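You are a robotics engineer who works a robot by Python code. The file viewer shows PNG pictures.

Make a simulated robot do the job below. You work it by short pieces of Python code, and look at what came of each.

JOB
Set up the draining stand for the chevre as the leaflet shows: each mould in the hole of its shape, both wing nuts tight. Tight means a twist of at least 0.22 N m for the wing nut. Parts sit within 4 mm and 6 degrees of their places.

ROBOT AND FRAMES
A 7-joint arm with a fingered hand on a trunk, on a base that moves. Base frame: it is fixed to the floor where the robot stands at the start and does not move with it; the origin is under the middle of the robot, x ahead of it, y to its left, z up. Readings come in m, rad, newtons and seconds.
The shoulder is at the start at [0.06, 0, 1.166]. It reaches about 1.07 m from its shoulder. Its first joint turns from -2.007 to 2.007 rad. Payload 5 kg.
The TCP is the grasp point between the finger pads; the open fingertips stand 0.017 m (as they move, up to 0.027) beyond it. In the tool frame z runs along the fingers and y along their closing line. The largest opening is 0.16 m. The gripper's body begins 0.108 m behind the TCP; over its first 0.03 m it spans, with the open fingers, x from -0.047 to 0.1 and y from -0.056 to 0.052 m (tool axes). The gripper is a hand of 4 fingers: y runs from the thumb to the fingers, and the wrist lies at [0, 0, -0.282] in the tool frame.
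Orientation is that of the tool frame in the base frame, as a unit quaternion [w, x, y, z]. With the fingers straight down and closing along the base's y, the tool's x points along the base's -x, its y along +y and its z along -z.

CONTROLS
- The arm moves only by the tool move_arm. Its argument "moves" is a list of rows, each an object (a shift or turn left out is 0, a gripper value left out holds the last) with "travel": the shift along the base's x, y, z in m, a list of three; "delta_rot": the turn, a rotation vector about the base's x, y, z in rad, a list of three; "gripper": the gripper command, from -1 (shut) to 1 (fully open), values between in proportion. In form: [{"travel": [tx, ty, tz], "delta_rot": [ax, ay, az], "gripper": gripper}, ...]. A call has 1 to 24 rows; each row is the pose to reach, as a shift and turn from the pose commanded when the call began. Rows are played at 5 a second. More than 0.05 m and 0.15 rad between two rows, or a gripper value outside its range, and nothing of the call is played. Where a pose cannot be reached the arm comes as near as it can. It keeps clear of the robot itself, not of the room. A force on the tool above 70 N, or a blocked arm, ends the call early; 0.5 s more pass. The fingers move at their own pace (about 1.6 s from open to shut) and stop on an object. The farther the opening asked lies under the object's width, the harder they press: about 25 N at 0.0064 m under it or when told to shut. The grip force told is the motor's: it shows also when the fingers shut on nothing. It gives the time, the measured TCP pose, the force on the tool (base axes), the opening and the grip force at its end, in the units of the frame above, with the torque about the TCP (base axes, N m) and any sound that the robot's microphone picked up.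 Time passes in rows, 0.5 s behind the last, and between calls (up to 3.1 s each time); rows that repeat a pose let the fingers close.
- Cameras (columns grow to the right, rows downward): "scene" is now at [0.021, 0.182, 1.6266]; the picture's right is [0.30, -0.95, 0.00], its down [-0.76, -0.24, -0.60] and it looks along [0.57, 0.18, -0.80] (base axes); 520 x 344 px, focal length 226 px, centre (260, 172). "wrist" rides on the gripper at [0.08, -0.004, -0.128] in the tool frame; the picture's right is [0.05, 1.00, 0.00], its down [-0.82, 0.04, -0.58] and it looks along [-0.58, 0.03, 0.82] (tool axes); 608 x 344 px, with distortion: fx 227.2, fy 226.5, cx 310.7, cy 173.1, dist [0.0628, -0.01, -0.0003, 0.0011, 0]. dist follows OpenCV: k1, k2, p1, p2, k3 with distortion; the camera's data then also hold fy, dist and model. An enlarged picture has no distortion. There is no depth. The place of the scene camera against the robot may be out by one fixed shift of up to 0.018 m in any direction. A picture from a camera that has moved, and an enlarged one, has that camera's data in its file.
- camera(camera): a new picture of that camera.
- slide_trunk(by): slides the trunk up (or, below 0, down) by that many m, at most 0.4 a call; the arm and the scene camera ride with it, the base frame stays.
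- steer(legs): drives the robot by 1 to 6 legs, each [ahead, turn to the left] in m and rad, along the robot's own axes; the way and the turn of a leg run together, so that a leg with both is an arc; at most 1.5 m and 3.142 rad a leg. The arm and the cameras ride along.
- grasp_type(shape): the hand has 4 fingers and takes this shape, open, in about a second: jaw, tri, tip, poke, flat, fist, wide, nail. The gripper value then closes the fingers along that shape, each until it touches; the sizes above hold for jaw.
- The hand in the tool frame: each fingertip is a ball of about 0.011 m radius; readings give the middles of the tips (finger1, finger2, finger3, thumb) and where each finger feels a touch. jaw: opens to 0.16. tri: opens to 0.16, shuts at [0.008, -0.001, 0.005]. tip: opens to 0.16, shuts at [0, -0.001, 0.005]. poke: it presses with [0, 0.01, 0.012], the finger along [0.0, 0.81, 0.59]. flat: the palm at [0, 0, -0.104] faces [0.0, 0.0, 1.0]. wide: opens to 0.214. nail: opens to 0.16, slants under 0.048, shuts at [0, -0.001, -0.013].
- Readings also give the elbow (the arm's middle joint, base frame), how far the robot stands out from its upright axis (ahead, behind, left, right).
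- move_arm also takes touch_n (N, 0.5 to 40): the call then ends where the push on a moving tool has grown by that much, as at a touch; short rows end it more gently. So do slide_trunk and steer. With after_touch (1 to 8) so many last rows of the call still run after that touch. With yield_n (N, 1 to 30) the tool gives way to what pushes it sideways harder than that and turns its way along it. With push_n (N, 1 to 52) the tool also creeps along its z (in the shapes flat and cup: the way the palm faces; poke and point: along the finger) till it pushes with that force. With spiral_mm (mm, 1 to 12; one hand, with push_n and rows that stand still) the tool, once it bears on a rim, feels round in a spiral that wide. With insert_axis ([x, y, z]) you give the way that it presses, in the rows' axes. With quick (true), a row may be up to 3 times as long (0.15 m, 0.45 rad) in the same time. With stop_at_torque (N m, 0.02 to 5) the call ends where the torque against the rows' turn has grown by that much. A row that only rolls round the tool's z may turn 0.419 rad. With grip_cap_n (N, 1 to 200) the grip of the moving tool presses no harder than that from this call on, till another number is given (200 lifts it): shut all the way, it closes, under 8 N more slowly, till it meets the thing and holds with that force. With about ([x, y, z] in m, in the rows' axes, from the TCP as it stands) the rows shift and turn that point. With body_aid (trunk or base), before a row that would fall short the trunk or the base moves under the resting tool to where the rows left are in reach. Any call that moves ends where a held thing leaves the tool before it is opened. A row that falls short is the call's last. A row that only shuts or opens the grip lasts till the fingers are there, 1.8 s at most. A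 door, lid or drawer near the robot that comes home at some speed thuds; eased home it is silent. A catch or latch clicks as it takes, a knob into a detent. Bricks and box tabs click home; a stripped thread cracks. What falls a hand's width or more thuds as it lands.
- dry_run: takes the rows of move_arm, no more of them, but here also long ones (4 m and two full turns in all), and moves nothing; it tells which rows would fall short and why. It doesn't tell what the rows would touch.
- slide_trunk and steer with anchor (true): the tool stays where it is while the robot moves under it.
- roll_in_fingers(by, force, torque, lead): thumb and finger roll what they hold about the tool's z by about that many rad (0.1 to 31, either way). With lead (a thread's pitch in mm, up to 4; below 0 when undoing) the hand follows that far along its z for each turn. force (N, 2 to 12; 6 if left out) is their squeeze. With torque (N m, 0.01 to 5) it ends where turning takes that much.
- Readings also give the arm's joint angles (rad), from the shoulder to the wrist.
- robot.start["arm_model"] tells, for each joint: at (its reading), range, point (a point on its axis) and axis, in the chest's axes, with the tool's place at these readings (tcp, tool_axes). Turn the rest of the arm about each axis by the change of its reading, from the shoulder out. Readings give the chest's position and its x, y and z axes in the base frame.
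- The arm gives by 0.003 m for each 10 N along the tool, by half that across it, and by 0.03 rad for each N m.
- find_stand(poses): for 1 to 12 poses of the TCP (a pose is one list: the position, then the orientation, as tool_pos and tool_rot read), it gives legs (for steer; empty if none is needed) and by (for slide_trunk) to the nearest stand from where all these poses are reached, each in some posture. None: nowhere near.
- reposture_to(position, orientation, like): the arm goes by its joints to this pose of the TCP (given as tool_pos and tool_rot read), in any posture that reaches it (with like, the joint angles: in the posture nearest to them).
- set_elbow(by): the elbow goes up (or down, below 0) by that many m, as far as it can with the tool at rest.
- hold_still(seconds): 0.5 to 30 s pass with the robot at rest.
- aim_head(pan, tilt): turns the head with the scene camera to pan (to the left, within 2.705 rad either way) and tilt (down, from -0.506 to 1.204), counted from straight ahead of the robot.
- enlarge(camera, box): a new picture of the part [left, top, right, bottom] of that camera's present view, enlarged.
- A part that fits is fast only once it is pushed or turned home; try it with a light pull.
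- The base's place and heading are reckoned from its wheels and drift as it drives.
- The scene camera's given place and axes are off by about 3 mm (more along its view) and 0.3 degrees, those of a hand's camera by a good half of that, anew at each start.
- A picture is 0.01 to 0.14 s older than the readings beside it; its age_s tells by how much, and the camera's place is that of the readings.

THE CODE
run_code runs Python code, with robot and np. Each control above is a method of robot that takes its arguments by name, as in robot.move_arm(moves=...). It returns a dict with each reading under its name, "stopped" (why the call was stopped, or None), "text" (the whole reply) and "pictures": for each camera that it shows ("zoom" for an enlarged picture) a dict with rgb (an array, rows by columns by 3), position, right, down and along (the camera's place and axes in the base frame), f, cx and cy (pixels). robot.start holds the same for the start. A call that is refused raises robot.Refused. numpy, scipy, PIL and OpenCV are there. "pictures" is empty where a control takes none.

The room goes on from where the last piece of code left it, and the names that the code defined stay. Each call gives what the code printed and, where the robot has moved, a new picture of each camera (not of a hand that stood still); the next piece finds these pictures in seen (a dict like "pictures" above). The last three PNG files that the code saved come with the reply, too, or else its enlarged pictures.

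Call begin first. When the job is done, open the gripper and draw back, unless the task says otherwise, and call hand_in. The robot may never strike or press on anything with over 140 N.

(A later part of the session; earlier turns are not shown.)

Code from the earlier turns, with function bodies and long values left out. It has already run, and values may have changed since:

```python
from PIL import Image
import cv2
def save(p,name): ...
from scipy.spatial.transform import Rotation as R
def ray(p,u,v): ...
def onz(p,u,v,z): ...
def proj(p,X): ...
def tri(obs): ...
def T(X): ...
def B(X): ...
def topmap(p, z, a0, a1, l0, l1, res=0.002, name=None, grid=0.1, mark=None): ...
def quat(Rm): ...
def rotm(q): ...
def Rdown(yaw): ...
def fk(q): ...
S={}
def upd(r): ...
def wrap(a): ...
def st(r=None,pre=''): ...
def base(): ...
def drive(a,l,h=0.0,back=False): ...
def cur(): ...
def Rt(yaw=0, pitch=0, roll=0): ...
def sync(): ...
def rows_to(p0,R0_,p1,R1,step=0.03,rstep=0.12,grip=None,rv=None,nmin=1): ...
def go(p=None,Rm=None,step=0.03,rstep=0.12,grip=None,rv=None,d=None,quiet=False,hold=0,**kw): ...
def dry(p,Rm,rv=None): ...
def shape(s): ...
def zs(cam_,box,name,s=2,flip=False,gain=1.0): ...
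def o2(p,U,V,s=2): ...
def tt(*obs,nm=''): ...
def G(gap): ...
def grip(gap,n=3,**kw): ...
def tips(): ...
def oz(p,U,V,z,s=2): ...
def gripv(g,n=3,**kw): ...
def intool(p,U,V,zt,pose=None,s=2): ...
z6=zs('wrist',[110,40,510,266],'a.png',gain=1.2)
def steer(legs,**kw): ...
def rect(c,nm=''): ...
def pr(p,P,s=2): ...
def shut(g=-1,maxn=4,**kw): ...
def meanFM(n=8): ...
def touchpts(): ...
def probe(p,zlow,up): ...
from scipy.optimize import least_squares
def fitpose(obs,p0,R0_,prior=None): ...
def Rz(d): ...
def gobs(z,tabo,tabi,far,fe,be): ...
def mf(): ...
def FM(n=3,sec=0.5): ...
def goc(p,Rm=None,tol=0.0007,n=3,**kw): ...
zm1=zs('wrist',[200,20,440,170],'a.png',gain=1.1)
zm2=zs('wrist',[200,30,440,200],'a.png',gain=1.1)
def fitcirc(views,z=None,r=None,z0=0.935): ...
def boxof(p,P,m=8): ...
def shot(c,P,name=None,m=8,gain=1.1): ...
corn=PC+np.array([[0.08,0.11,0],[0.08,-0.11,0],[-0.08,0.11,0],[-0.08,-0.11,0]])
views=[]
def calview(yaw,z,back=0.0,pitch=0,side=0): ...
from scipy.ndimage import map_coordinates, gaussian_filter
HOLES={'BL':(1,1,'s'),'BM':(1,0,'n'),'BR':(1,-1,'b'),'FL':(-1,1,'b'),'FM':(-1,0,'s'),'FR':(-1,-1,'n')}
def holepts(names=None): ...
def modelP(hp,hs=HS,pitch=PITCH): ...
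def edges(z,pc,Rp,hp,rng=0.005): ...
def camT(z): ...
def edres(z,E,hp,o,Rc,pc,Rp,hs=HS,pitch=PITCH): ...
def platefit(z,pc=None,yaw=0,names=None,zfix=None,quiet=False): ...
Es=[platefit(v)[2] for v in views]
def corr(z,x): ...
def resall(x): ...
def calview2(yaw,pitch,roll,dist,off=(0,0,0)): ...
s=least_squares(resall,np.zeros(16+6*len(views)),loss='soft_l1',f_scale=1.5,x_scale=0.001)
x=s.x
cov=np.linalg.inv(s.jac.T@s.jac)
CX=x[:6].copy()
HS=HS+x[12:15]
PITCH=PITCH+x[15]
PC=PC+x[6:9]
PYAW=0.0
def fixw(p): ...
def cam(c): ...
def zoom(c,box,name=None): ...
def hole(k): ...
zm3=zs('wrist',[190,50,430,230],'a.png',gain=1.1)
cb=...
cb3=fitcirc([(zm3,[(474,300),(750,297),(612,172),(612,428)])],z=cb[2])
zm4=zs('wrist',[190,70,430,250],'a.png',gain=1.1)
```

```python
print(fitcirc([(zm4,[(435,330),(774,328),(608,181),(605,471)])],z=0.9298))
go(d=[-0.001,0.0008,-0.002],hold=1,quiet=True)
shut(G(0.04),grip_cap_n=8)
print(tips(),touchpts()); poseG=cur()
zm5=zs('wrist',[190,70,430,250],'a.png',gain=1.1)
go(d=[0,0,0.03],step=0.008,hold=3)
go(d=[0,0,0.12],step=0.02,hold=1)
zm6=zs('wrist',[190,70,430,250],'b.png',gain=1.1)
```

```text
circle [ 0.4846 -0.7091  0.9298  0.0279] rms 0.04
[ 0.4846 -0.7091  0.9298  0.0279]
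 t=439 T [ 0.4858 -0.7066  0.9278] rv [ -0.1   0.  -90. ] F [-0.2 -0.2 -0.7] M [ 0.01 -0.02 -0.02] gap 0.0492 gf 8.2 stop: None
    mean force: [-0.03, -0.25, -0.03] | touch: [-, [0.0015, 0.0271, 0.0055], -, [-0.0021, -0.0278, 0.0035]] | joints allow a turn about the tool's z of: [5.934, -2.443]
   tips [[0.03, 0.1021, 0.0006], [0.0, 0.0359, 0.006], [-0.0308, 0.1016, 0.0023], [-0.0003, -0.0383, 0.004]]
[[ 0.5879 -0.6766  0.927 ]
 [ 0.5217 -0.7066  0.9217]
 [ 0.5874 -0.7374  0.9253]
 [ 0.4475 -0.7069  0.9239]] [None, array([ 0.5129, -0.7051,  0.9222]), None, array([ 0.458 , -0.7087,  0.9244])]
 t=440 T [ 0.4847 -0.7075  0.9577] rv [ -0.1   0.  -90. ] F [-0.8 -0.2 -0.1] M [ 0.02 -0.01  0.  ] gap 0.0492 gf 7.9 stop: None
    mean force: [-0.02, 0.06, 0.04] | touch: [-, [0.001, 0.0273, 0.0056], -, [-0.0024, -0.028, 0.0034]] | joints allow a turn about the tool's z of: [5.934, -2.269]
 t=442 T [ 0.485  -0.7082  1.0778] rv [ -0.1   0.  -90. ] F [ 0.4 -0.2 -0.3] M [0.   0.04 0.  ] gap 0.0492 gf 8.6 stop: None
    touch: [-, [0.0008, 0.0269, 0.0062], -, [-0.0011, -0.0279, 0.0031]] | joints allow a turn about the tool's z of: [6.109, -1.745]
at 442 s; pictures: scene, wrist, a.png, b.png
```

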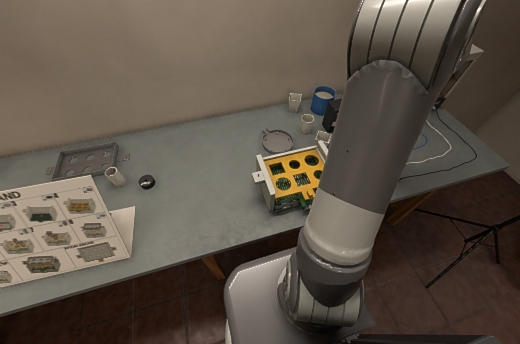

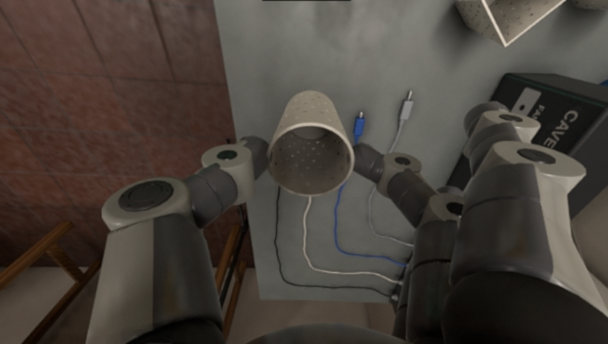

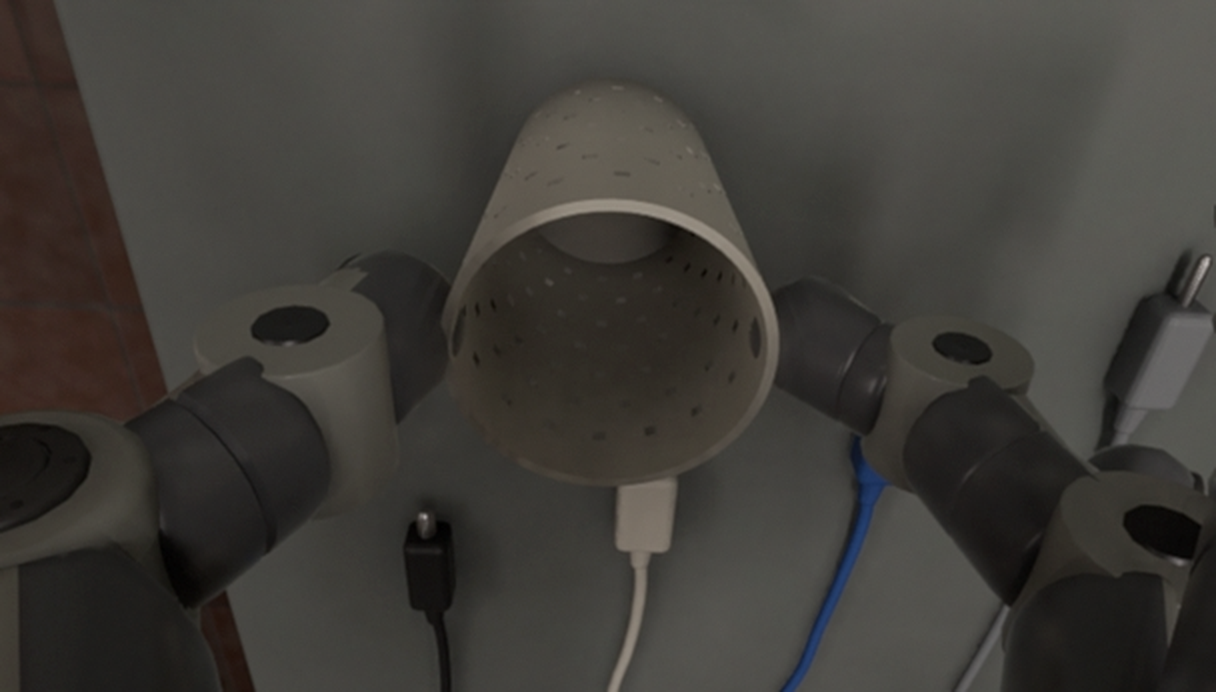

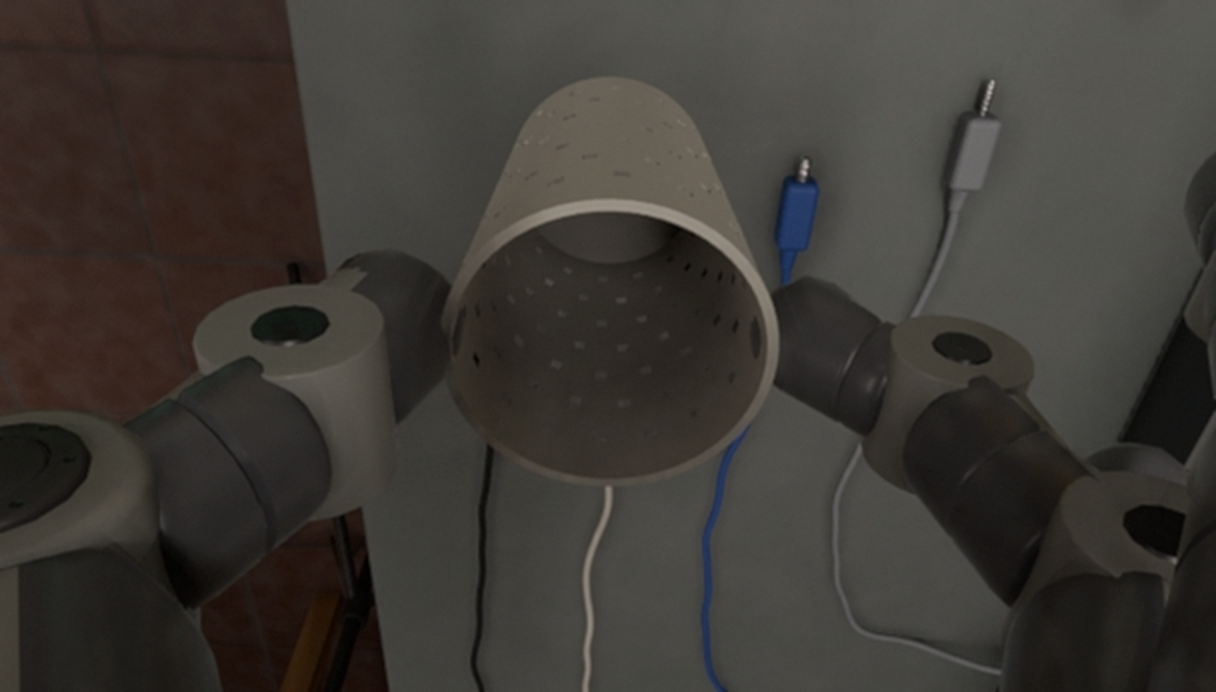

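```python
pc,Rc=cur()
c=fitcirc([(zm6,[(442,342),(779,342),(612,199),(610,487)])],z=pc[2]+0.002)
MO=Rc.T@(c[:3]-pc); print(MO)
go([0.486,-0.70,1.11],quiet=True)
def over(k,z,Rm):
    h=hole(k); p=h-Rm@MO; p[2]=z; return p
Rm=Rt(-90)
go(over('BR',1.11,Rm),Rm,quiet=True)
goc(over('BR',1.042,Rm),Rm,step=0.01,touch_n=2)
zp=zs('wrist',[170,0,450,190],'a.png',gain=1.2)
pcn,yw,E=platefit(zp,names=['BM','FM','FR','BL','FL'],zfix=PC[2])
```

```text
circle [ 0.4849 -0.7086  1.0636  0.0275] rms 0.14
[-0.0004 -0.      0.0142]
 t=450 T [ 0.5574 -0.5021  1.0397] rv [  0.1  -0.2 -90. ] F [ 0.   0.5 -0.8] M [ 0.03 -0.01 -0.02] gap 0.0492 gf 7.6 stop: None
    touch: [-, [0.001, 0.0275, 0.0058], -, [-0.0018, -0.0282, 0.0028]] | joints allow a turn about the tool's z of: [5.76, -2.269]
plate [ 0.5213 -0.4334  0.9571] yaw -0.19 n 65 med 0.16 mm
at 450 s; pictures: scene, wrist, a.png
```

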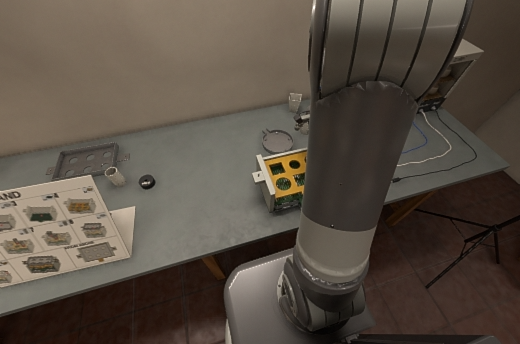

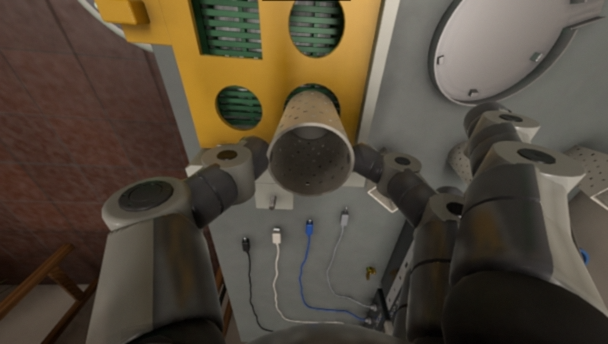

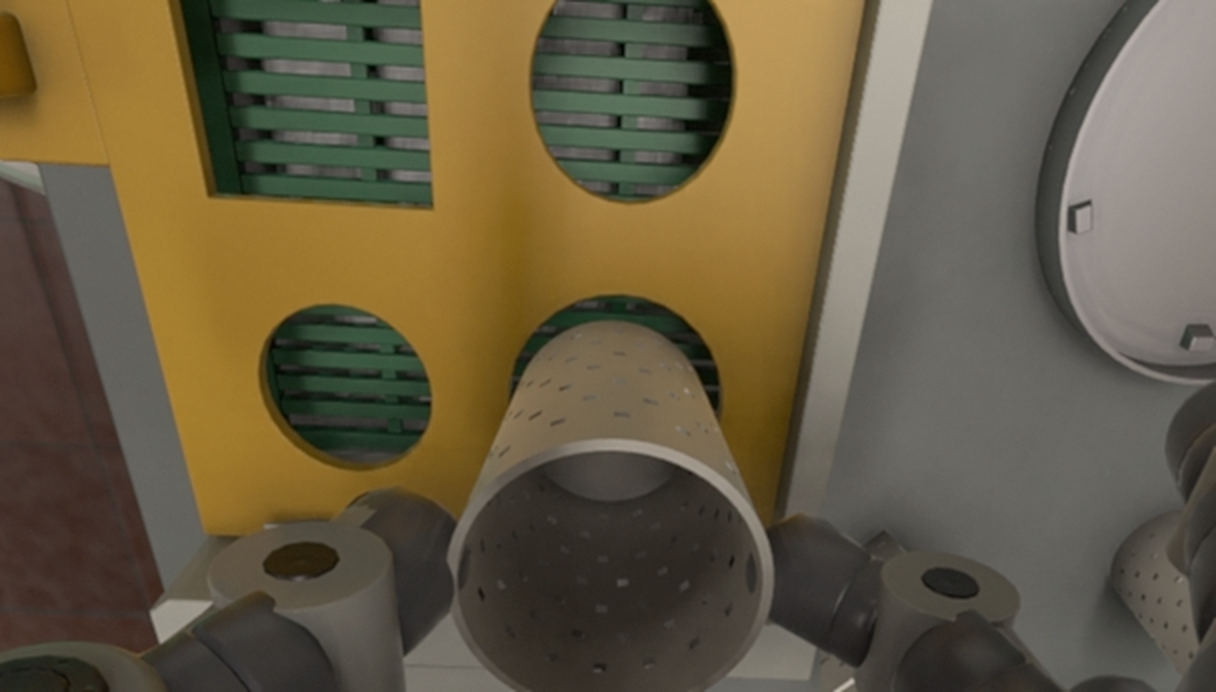

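```python
pc,Rc=cur(); zf=pc[2]-0.077
print('foot',fitcirc([(zp,[(610,322),(560,337),(660,337),(535,363),(690,368)])],z=zf,r=0.0235)[:2], 'hole',pcn[:2]+np.array([PITCH/2,-PITCH]))
go(d=[-0.0015,0.001,0],quiet=True)
go(d=[0,0,-0.045],step=0.003,touch_n=2)
if not S['stopped']: go(d=[0,0,-0.014],step=0.001,touch_n=2)
zp=zs('wrist',[170,40,450,230],'a.png',gain=1.2); print(tips(),touchpts())
```

```text
circle [ 0.5541 -0.5031  0.9627  0.0235] rms 0.29
foot [ 0.5541 -0.5031] hole [ 0.5552 -0.501 ]
 t=455 T [ 0.5555 -0.4997  0.9967] rv [  0.   0. -90.] F [ 1.1 -0.1  0.6] M [0.01 0.03 0.01] gap 0.0492 gf 7.8 stop: None
    touch: [-, [0.0014, 0.0266, 0.0056], -, [-0.0013, -0.0281, 0.0027]] | joints allow a turn about the tool's z of: [5.76, -2.269]
 t=458 T [ 0.5542 -0.5005  0.9855] rv [  0.   0. -90.] F [-0.1  1.1  0.1] M [-0.01 -0.    0.01] gap 0.0492 gf 8.8 stop: stopped in row 13: the force on the tool changed by as much as was asked; the commanded pose now lies on the row's line, as far along as the tool got
    touch: [-, [0.0012, 0.0269, 0.0059], -, [-0.0016, -0.0286, 0.0032]] | joints allow a turn about the tool's z of: [5.76, -2.269] | stopped in row 13: the force on the tool changed by as much as was asked; the commanded pose now lies on the row's line, as far along as the tool got
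[[ 0.6534 -0.4704  0.9822]
 [ 0.588  -0.5008  0.9792]
 [ 0.6558 -0.5312  0.9832]
 [ 0.5159 -0.5008  0.9815]] [None, array([ 0.5811, -0.4993,  0.9796]), None, array([ 0.5256, -0.5021,  0.9823])]
at 458 s; pictures: scene, wrist, a.png
```

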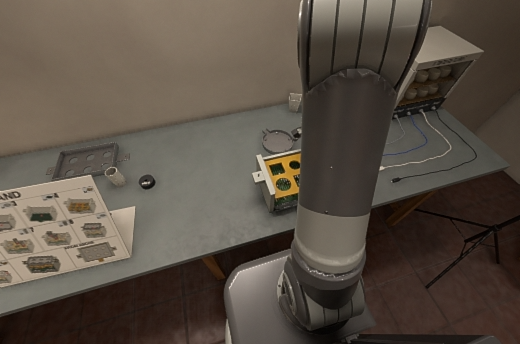

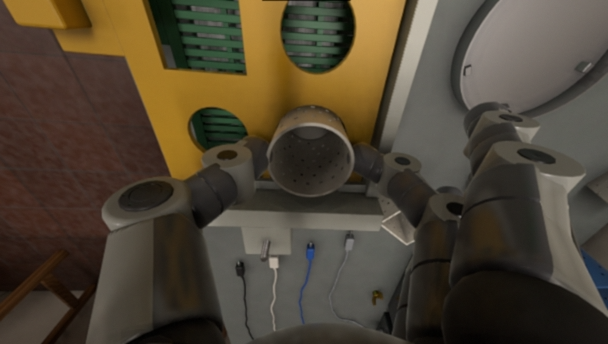

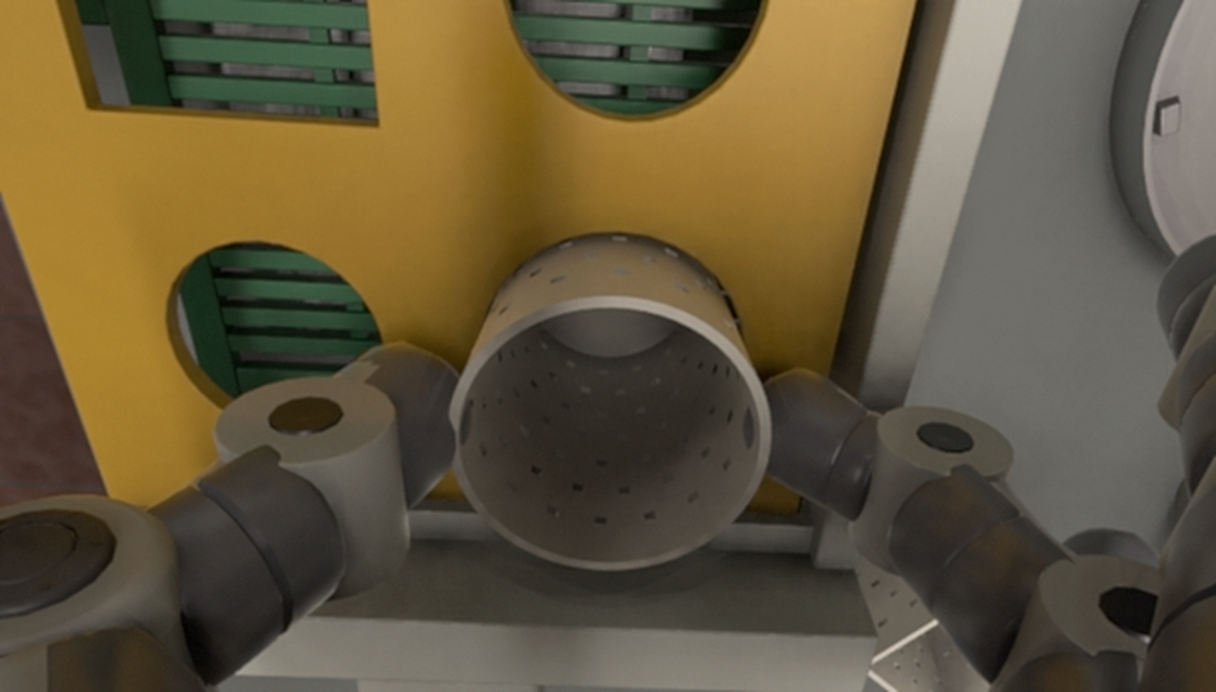

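```python
grip(0.062,n=2)
print(touchpts())
go(d=[0,0,0.04],step=0.008,touch_n=2)
go([0.50,-0.43,1.10],Rt(-90),quiet=True); grip(0.16,n=1)
zp=shot('wrist',corn,'a.png')
```

```text
t=459 T [ 0.5543 -0.5005  0.9853] rv [  0.   0. -90.] F [-0.8 -0.   0.2] M [0.03 0.   0.01] gap 0.0619 gf 0.0 stop: None
    mean force: [0.08, 0.02, 0.43] | joints allow a turn about the tool's z of: [5.76, -2.269]
   tips [[0.0302, 0.1227, -0.0127], [-0.0002, 0.0414, 0.0062], [-0.0303, 0.1224, -0.0139], [-0.0001, -0.0438, 0.0037]]
None
 t=462 T [ 0.5543 -0.5009  1.0267] rv [  0.1  -0.2 -90.1] F [0.8 0.4 0.7] M [-0.01 -0.01  0.  ] gap 0.0618 gf 0.1 stop: None
    joints allow a turn about the tool's z of: [5.76, -2.269]
 t=464 T [ 0.5006 -0.4308  1.1016] rv [ -0.1  -0.2 -90.1] F [0.1 0.2 0.5] M [ 0.02 -0.    0.01] gap 0.1595 gf 0.1 stop: None
    mean force: [-0.05, -0.06, -0.09] | joints allow a turn about the tool's z of: [3.665, -2.269]
   tips [[0.0299, 0.1239, -0.0152], [-0.0005, 0.091, 0.0062], [-0.0304, 0.1233, -0.0151], [-0.0001, -0.0916, 0.0049]]
at 464 s; pictures: scene, wrist, a.png
```

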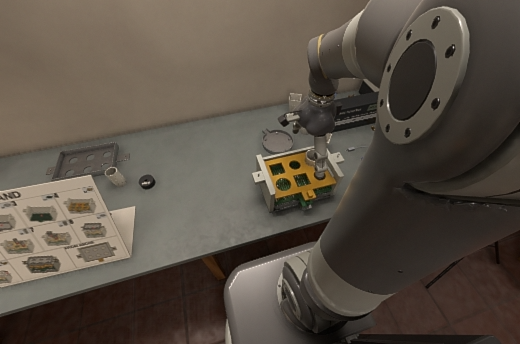

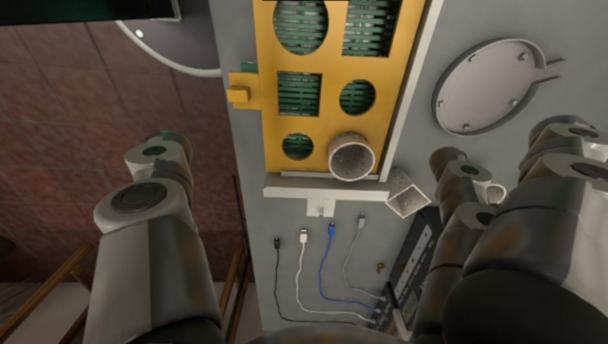

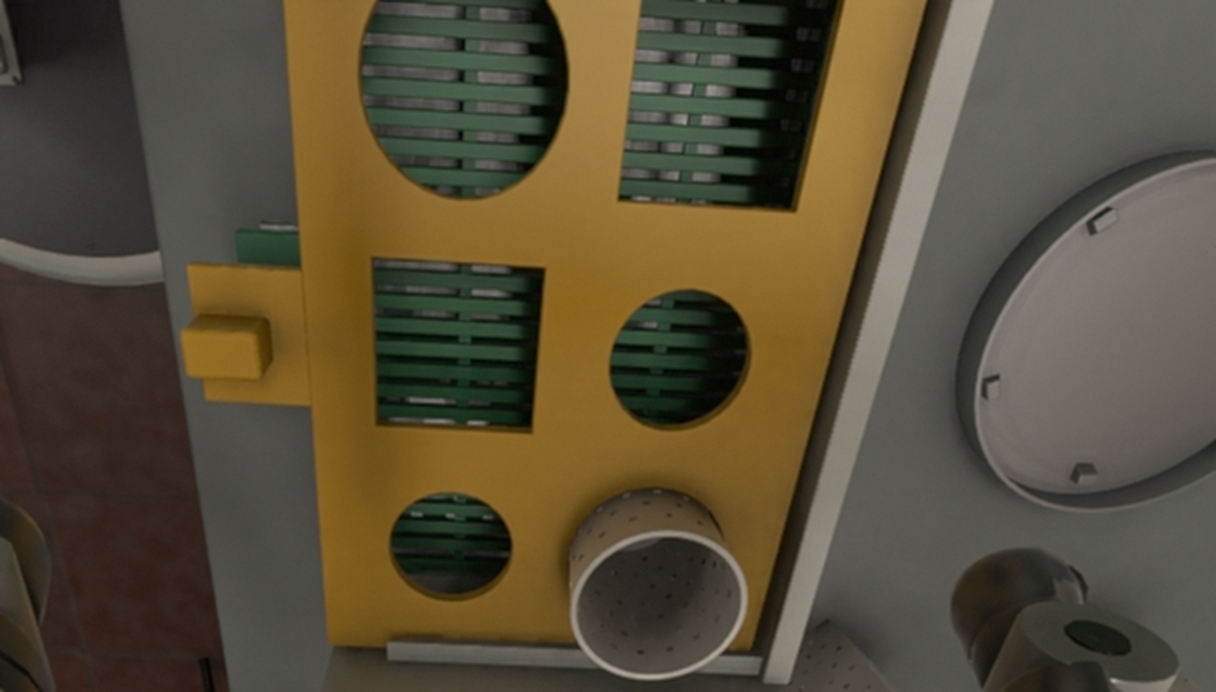

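```python
s_=cam('scene'); print('leg',T(onz(s_,218,280,0)),T(onz(s_,226,275,0)))
go([0.46,-0.38,1.23],Rt(-90))
def shift_base(a,l,a_mid=-0.02):
    p,h=base(); legs=[]
    d=l-p[1]; sg=np.sign(d)
    if p[0]>a_mid: legs.append([float(a_mid-p[0]),0.0]); am=a_mid
    else: am=p[0]
    legs+=[[0.0,float(np.pi/2-h)],[float(d),0.0],[0.0,float(-np.pi/2)],[float(a-am),0.0]]
    print(legs); return steer(legs)
shift_base(0.08,0.06)
upd(robot.aim_head(pan=0.0,tilt=0.95))
```

```text
leg [0.4597 0.0202 0.    ] [ 0.4749 -0.0363  0.    ]
 t=466 T [ 0.4603 -0.3817  1.2327] rv [ -0.   -0.4 -90.1] F [ 0.9 -0.8 -0.1] M [-0.01 -0.01  0.  ] gap 0.1595 gf 0.1 stop: None
    joints allow a turn about the tool's z of: [3.84, -2.269]
[[-0.10266301947889195, 0.0], [0.0, 1.5587963267948965], [0.3539931720476384, 0.0], [0.0, -1.5707963267948966], [0.1, 0.0]]
 t=477 T [ 0.4505 -0.0542  1.2304] rv [ -0.   -0.  -92.4] F [ 0.2 -0.1 -0.6] M [-0.02  0.04 -0.02] gap 0.1595 gf 0.0 stop: None
base (array([0.081 , 0.0463]), -0.028999999999999915)
at 478 s; pictures: scene, wrist
```

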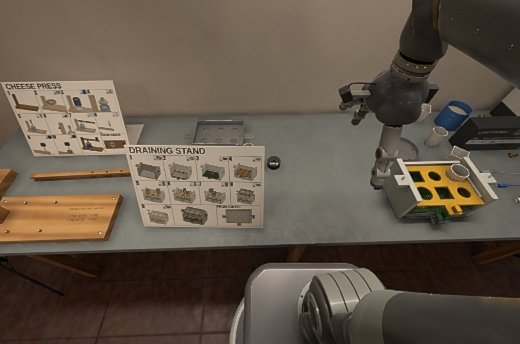

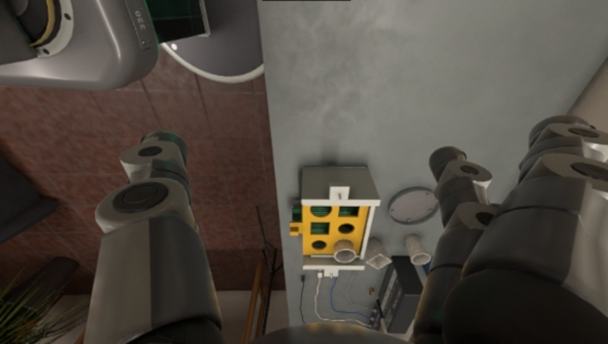

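```python
PCref=PC.copy()
def Mp(p): return PC+Rz(PYAW)@(np.array(p,float)-PCref)
def reloc(names,yaw=-90,name='a.png',z=1.12,guess=None):
    global PC,PYAW
    g=PC.copy() if guess is None else np.array(guess)
    go(np.array([g[0],g[1],z])+Rz(yaw)@np.array([-0.03,0,0]),Rt(yaw),quiet=True,hold=2)
    zp=shot('wrist',g+np.array([[0.09,0.12,0],[0.09,-0.12,0],[-0.09,0.12,0],[-0.09,-0.12,0]]),None)
    # coarse search
    f=zp['rgb'].astype(float); Y=((f[...,0]-f[...,2])>0.45*f[...,0])&(f[...,0]>45); Y=gaussian_filter(Y.astype(float),1.5)
    hp=holepts(names); P,N=modelP(hp); best=(-1e9,)
    for yw in np.arange(-4,4.1,1.0):
        Q=P@Rz(PYAW+yw).T; Nq=N@Rz(PYAW+yw).T
        for da in np.arange(-0.03,0.0301,0.002):
            for dl in np.arange(-0.03,0.0301,0.002):
                c=g+[da,dl,0]
                u1=proj(zp,B(Q+c+0.002*Nq));u2=proj(zp,B(Q+c-0.004*Nq))
                sc=(map_coordinates(Y,u1.T[::-1],order=0)-map_coordinates(Y,u2.T[::-1],order=0)).mean()
                if sc>best[0]: best=(sc,c,PYAW+yw)
    print('coarse',best)
    p,yw,E=platefit(zp,best[1],best[2],names=names,zfix=None if len(names)>3 else PCref[2])
    PC=p; PYAW=yw
    im=cv2.resize(zp['rgb'],None,fx=2,fy=2,interpolation=cv2.INTER_CUBIC)
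    P,N=modelP(holepts())
    for u in pr(zp,P@Rz(PYAW).T+PC): cv2.circle(im,(int(round(u[0])),int(round(u[1]))),2,(255,0,0),-1)
    Image.fromarray(im).save(name); return zp
zp=reloc(['BL','BM','FL','FM','FR'])
```

```text
coarse (np.float64(0.9596495724011983), array([ 0.5121, -0.4333,  0.9571]), np.float64(0.0))
plate [ 0.5108 -0.4345  0.9566] yaw -0.30 n 140 med 0.12 mm
at 481 s; pictures: scene, wrist, a.png
```

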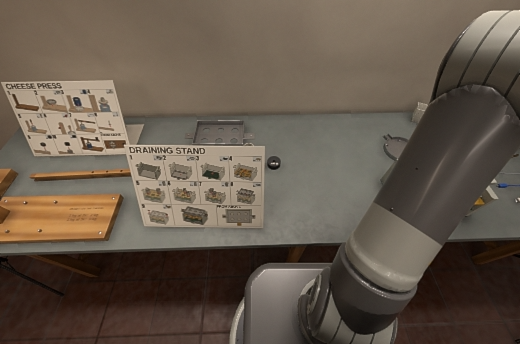

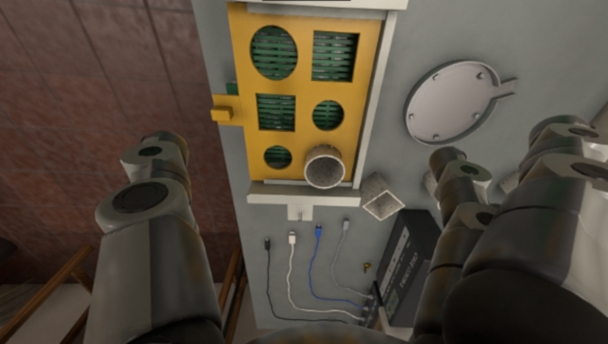

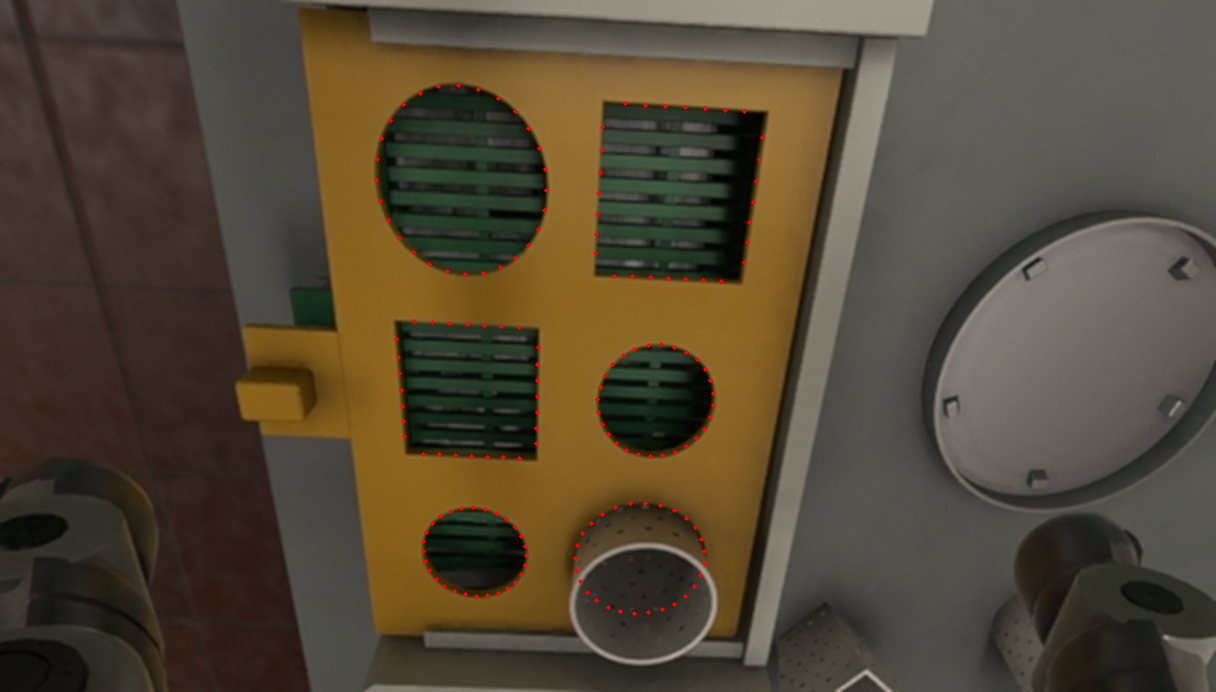

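```python
r=upd(robot.slide_trunk(by=0.12)); st(r); sync(); print(S['trunk travel left (down, up)'])
grip(0.075,n=1)
go([0.62,-0.05,1.19],Rt(-90),quiet=True)
go([0.71,0.2,1.19],Rt(-90),quiet=True)
go([0.70,0.47,1.17],Rt(-90),hold=2); print(S['joint angles'],T(S['elbow']))
zm1=zs('wrist',[130,0,500,230],'a.png',gain=1.2)
```

```text
t=483 T [ 0.5201 -0.4028  1.2394] rv [  0.2  -0.2 -90.2] F [ 0.4 -1.2 -0.6] M [-0.    0.01 -0.02] gap 0.1595 gf 0.0 stop: None
[-0.894, 0.096]
 t=486 T [ 0.52   -0.4029  1.2399] rv [  0.2  -0.2 -90.2] F [ 0.9 -0.  -0.3] M [0.02 0.02 0.  ] gap 0.0746 gf 0.0 stop: None
    mean force: [0.17, 0.03, 0.01] | joints allow a turn about the tool's z of: [5.934, -1.745]
   tips [[0.0293, 0.1206, -0.012], [-0.0002, 0.0476, 0.0062], [-0.0294, 0.1227, -0.0131], [0.0005, -0.0508, 0.0037]]
 t=494 T [0.6991 0.4707 1.1718] rv [ -0.3  -0.  -89.7] F [ 0.3  0.2 -0.8] M [0.   0.04 0.02] gap 0.0749 gf 0.1 stop: None
    mean force: [-0.48, 0.09, -0.33] | joints allow a turn about the tool's z of: [4.014, -3.316]
[-0.833, 0.86, -0.321, 0.981, -0.229, 1.597, 0.054] [0.3694 0.2654 1.5084]
at 493 s; pictures: scene, wrist, a.png
```

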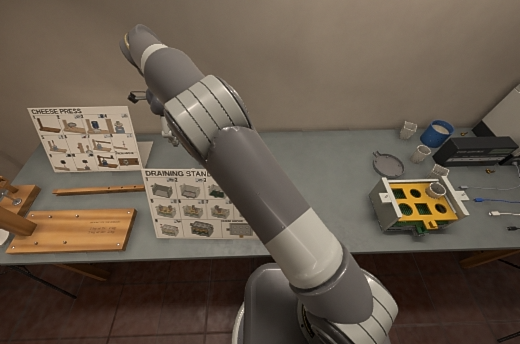

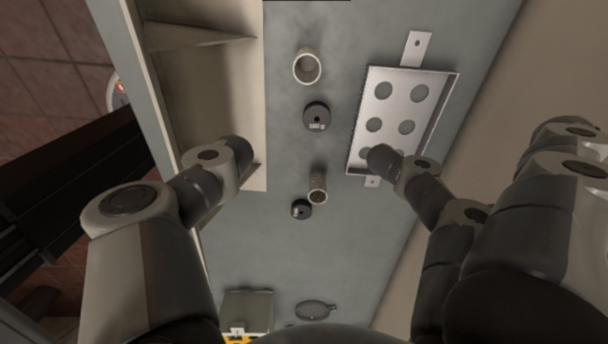

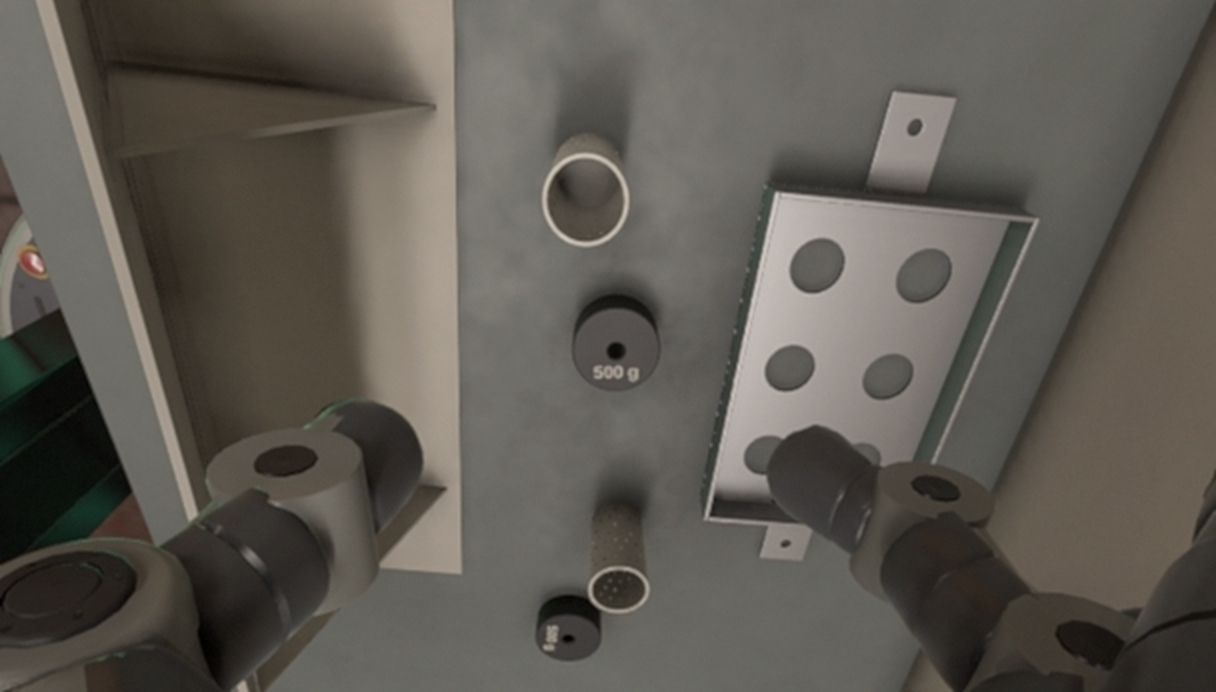

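```python
c=fitcirc([(zm1,[(542,199),(630,199),(586,151),(585,247)])],z=0.9298)
cn=fitcirc([(zm1,[(587,590),(650,590),(618,566),(619,613)])],z=0.9298)
print('leaflet top edge',oz(zm1,55,10,1.125),oz(zm1,200,510,1.125),'gusset',oz(zm1,436,106,0.853),oz(zm1,446,489,0.853))
go([c[0]+0.002,c[1],1.05],step=0.02,quiet=True,touch_n=4)
go([c[0]+0.001,c[1],0.965],step=0.015,hold=2,touch_n=4)
zm3=zs('wrist',[190,50,430,230],'a.png',gain=1.1)
```

```text
circle [0.6914 0.4767 0.9298 0.0216] rms 0.13
circle [0.7256 0.2275 0.9298 0.0217] rms 0.15
leaflet top edge [0.5856 0.5437 1.125 ] [0.5815 0.4221 1.125 ] gusset [0.6063 0.5055 0.853 ] [0.5944 0.2537 0.853 ]
 t=503 T [0.6927 0.4777 0.9661] rv [ -0.3  -0.  -89.7] F [ 0.3 -0.2  0.1] M [0.04 0.02 0.01] gap 0.0749 gf 0.1 stop: None
    mean force: [0.22, 0.06, -0.43] | joints allow a turn about the tool's z of: [3.491, -3.665]
at 503 s; pictures: scene, wrist, a.png
```

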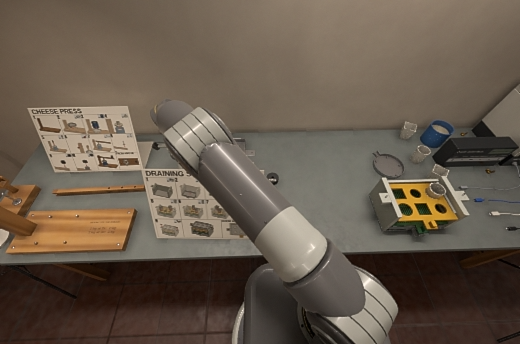

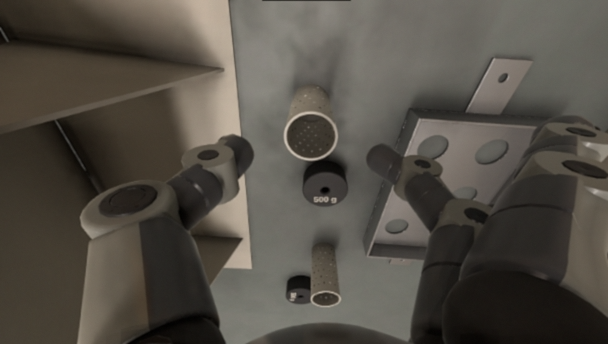

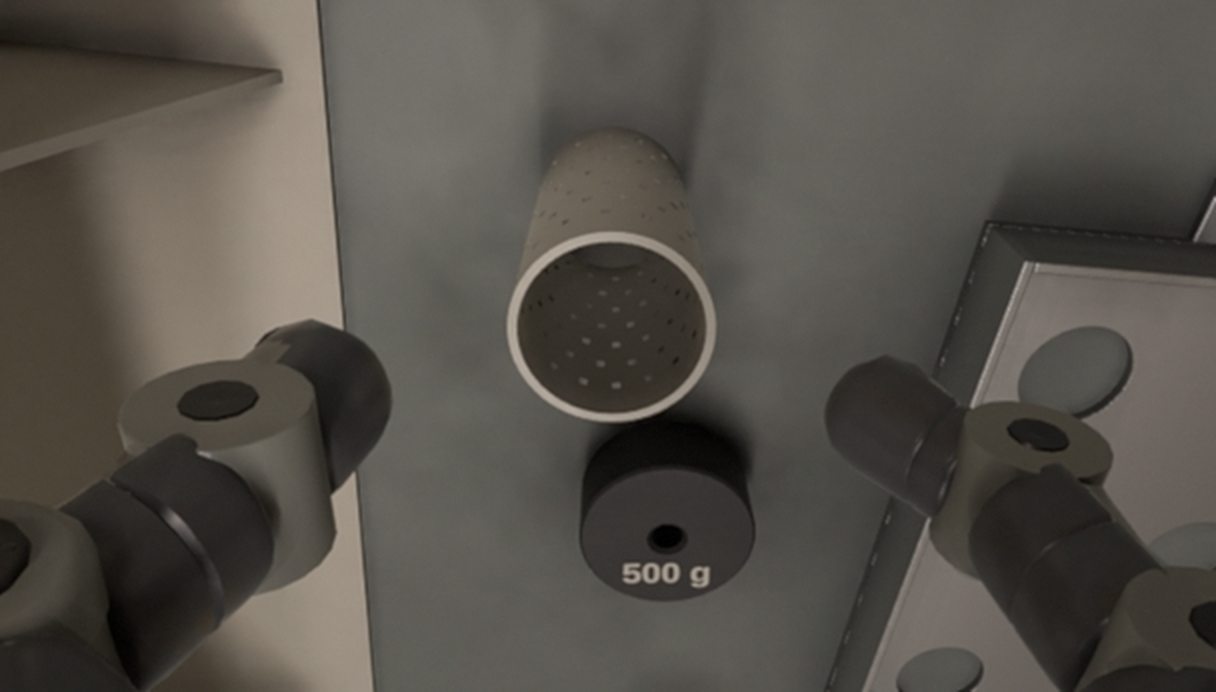

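```python
cN1=fitcirc([(zm3,[(506,328),(717,326),(610,231),(611,422)])],z=0.9298)
fitcirc([(zm1,[(542,199),(630,199),(586,151),(585,247)]),(zm3,[(506,328),(717,326),(610,231),(611,422)])])
fitcirc([(z6,[(314,620),(398,622),(355,594),(357,647)])],z=0.932)
print('tray',[oz(zm1,*u,0.876) for u in [(776,191),(1038,218),(704,520)]],'ears',oz(zm1,915,127,0.853),oz(zm1,785,543,0.853))
go([0.70,0.475,1.19],step=0.025,quiet=True)
go([0.71,0.2,1.19],quiet=True)
go([0.62,-0.05,1.19],quiet=True)
go([0.45,-0.05,1.23])
shift_base(0.08,-0.50)
```

```text
circle [0.6914 0.4758 0.9298 0.0211] rms 0.05
circle [0.6914 0.477  0.932  0.0211] rms 0.34
circle [ 0.8054 -0.5909  0.9333  0.0293] rms 0.1
tray [array([0.7959, 0.4773, 0.876 ]), array([0.9465, 0.4717, 0.876 ]), array([0.7882, 0.2526, 0.876 ])] ears [0.8721 0.5104 0.853 ] [0.8611 0.2178 0.853 ]
 t=512 T [ 0.4504 -0.0481  1.2314] rv [ -0.   -0.4 -89.8] F [ 0.4 -0.2  0.6] M [ 0.04  0.05 -0.01] gap 0.0749 gf 0.1 stop: None
    joints allow a turn about the tool's z of: [3.665, -2.618]
[[-0.1008377976946158, 0.0], [0.0, 1.5997963267948965], [-0.546273647618103, 0.0], [0.0, -1.5707963267948966], [0.1, 0.0]]
 t=524 T [ 0.4644 -0.6016  1.2303] rv [ -0.4   0.1 -90.3] F [ 0.1 -0.3 -0.5] M [0.02 0.01 0.02] gap 0.0749 gf 0.0 stop: None
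base (array([ 0.0899, -0.5081]), -0.041999999999999815)
at 524 s; pictures: scene, wrist
```

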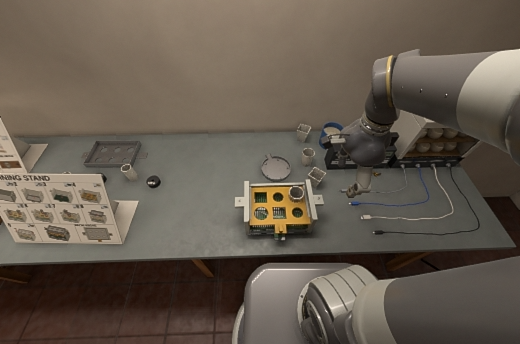

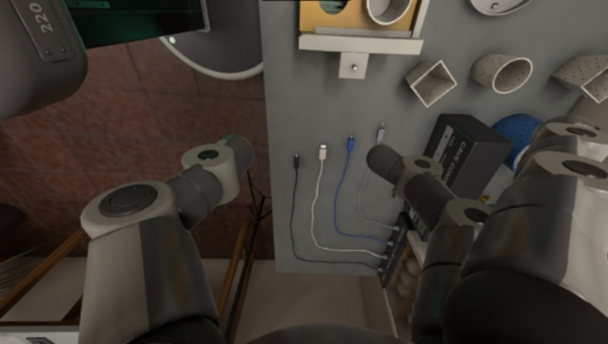

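```python
r=upd(robot.slide_trunk(by=-0.06)); sync()
grip(0.16,n=1)
zp=reloc(['BL','BM','FL','FM','FR'],name='b.png')
go([0.78,-0.62,1.13],Rt(0),hold=2); print(S['joint angles'])
zq=zs('wrist',[60,0,560,283],'a.png',gain=1.2)
```

```text
t=527 T [ 0.4643 -0.6016  1.1707] rv [ -0.3  -0.  -90.3] F [-0.6  0.7 -0.3] M [ 0.01  0.   -0.03] gap 0.1597 gf 0.0 stop: None
    mean force: [0.19, 0.1, 0.11] | joints allow a turn about the tool's z of: [3.665, -2.618]
   tips [[0.0295, 0.1248, -0.015], [0.0004, 0.0909, 0.0062], [-0.031, 0.1249, -0.0143], [0.0, -0.093, 0.0039]]
coarse (np.float64(0.950854163651694), array([ 0.5248, -0.4405,  0.9566]), np.float64(-0.2955514124250697))
plate [ 0.524  -0.4419  0.957 ] yaw -0.76 n 140 med 0.13 mm
 t=532 T [ 0.7819 -0.6199  1.1306] rv [ 0.3 -0.1  0. ] F [0.  0.5 0. ] M [0.01 0.01 0.01] gap 0.1595 gf 0.0 stop: None
    mean force: [0.32, 0.26, 0.11] | joints allow a turn about the tool's z of: [6.283, -0.873]
[0.049, 0.623, -0.148, 1.319, -0.312, 1.426, -2.218]
at 532 s; pictures: scene, wrist, b.png, a.png
```

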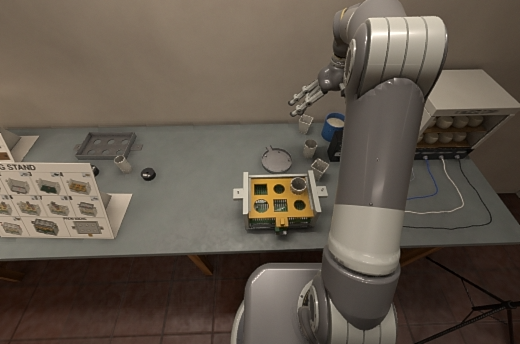

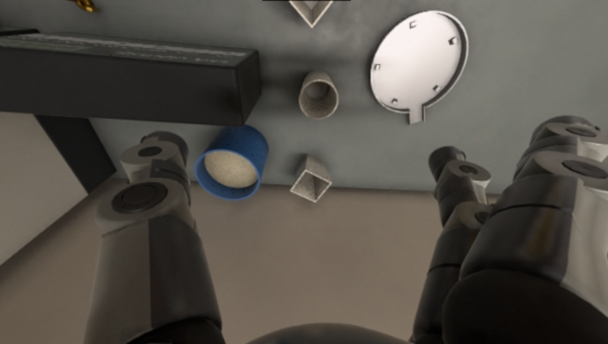

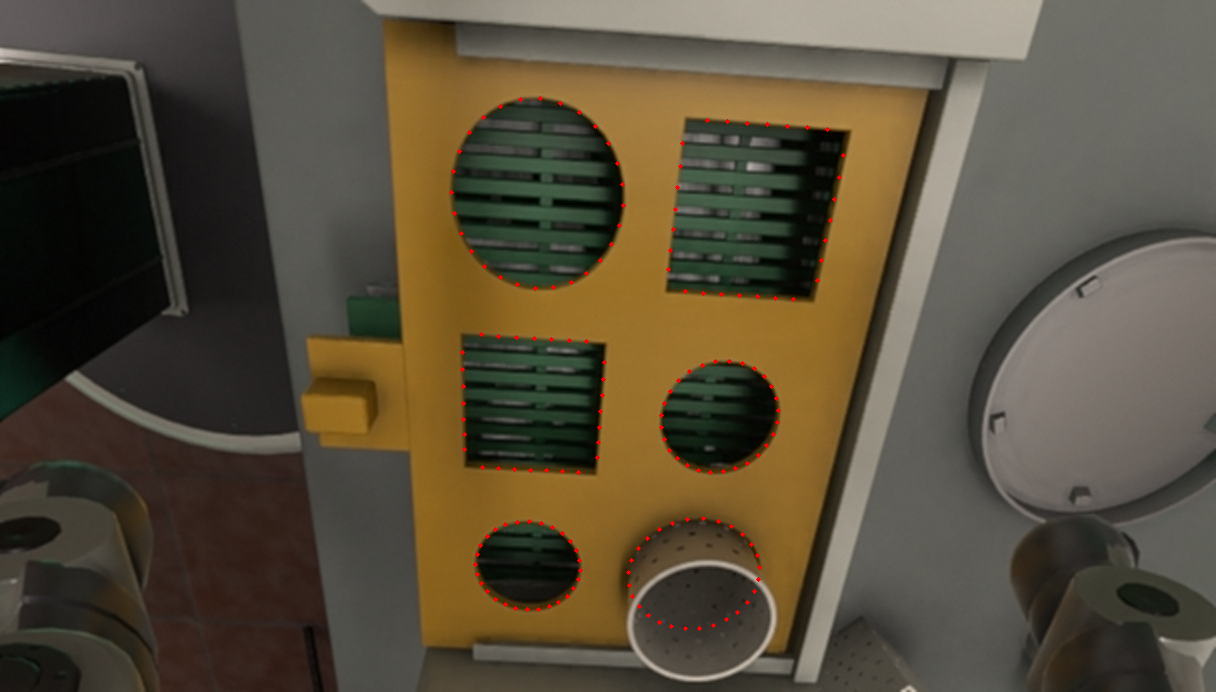

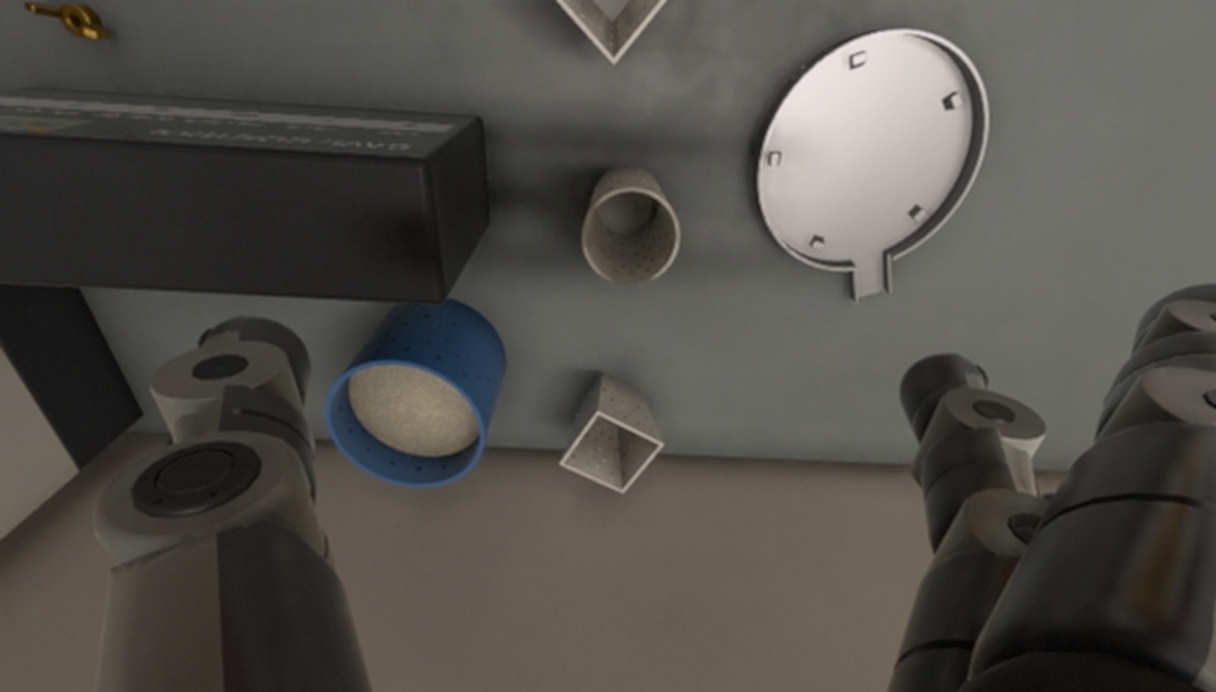

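```python
c=fitcirc([(zq,[(582,235),(680,234),(631,186),(631,283)])],z=0.9298)
print('box bottom',oz(zq,485,118,0.851),oz(zq,490,220,0.851))
for z in (0.94,0.96,0.98): print('box top',z,oz(zq,428,160,z),oz(zq,445,303,z))
print('square far',[oz(zq,*u,0.9298) for u in [(599,410),(664,445),(622,492),(559,465)]])
print('square near corner',oz(zq,615,64,0.9298))
print('blue',oz(zq,507,365,0.851),oz(zq,450,298,0.851)); print('nut1',oz(zq,80,20,0.856))
print('wall',oz(zq,700,455,0.851))
```

```text
circle [ 0.8034 -0.6078  0.94    0.0279] rms 0.2
box bottom [ 0.7573 -0.7014  0.851 ] [ 0.8209 -0.7029  0.851 ]
box top 0.94 [ 0.7659 -0.7154  0.94  ] [ 0.8447 -0.7161  0.94  ]
box top 0.96 [ 0.7619 -0.7097  0.96  ] [ 0.8357 -0.7104  0.96  ]
box top 0.98 [ 0.7578 -0.704   0.98  ] [ 0.8266 -0.7046  0.98  ]
square far [array([ 0.9242, -0.6217,  0.9298]), array([ 0.9527, -0.5734,  0.9298]), array([ 1.    , -0.6012,  0.9298]), array([ 0.9751, -0.6497,  0.9298])]
square near corner [ 0.7198 -0.6214  0.9298]
blue [ 0.9369 -0.6977  0.851 ] [ 0.8806 -0.7375  0.851 ]
nut1 [ 0.7177 -0.9288  0.856 ]
wall [ 1.0232 -0.5269  0.851 ]
at 532 s; pictures: none, as the robot has not moved
```

```python
grip(0.075,n=1)
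go([c[0]+0.001,c[1]+0.001,1.06],Rt(-55),quiet=True)
go([c[0]+0.001,c[1]+0.001,0.965],step=0.012,hold=2,touch_n=3)
zm3=zs('wrist',[190,50,430,230],'a.png',gain=1.1)
```

```text
t=535 T [ 0.7817 -0.6196  1.1307] rv [ 0.1 -0.  -0.2] F [ 0.2  0.2 -0.1] M [-0.02  0.02 -0.01] gap 0.0744 gf 0.1 stop: None
    mean force: [-0.07, -0.06, 0.03] | joints allow a turn about the tool's z of: [6.283, -0.873]
   tips [[0.0295, 0.1248, -0.015], [0.0005, 0.0467, 0.0067], [-0.0299, 0.1206, -0.012], [-0.0001, -0.0511, 0.0041]]
 t=541 T [ 0.8032 -0.6066  0.9648] rv [ -0.2   0.2 -55.1] F [-0.2 -0.1 -0.4] M [-0.01  0.01 -0.02] gap 0.0744 gf 0.0 stop: None
    mean force: [0.04, 0.44, 0.01] | joints allow a turn about the tool's z of: [5.411, -2.269]
at 541 s; pictures: scene, wrist, a.png
```

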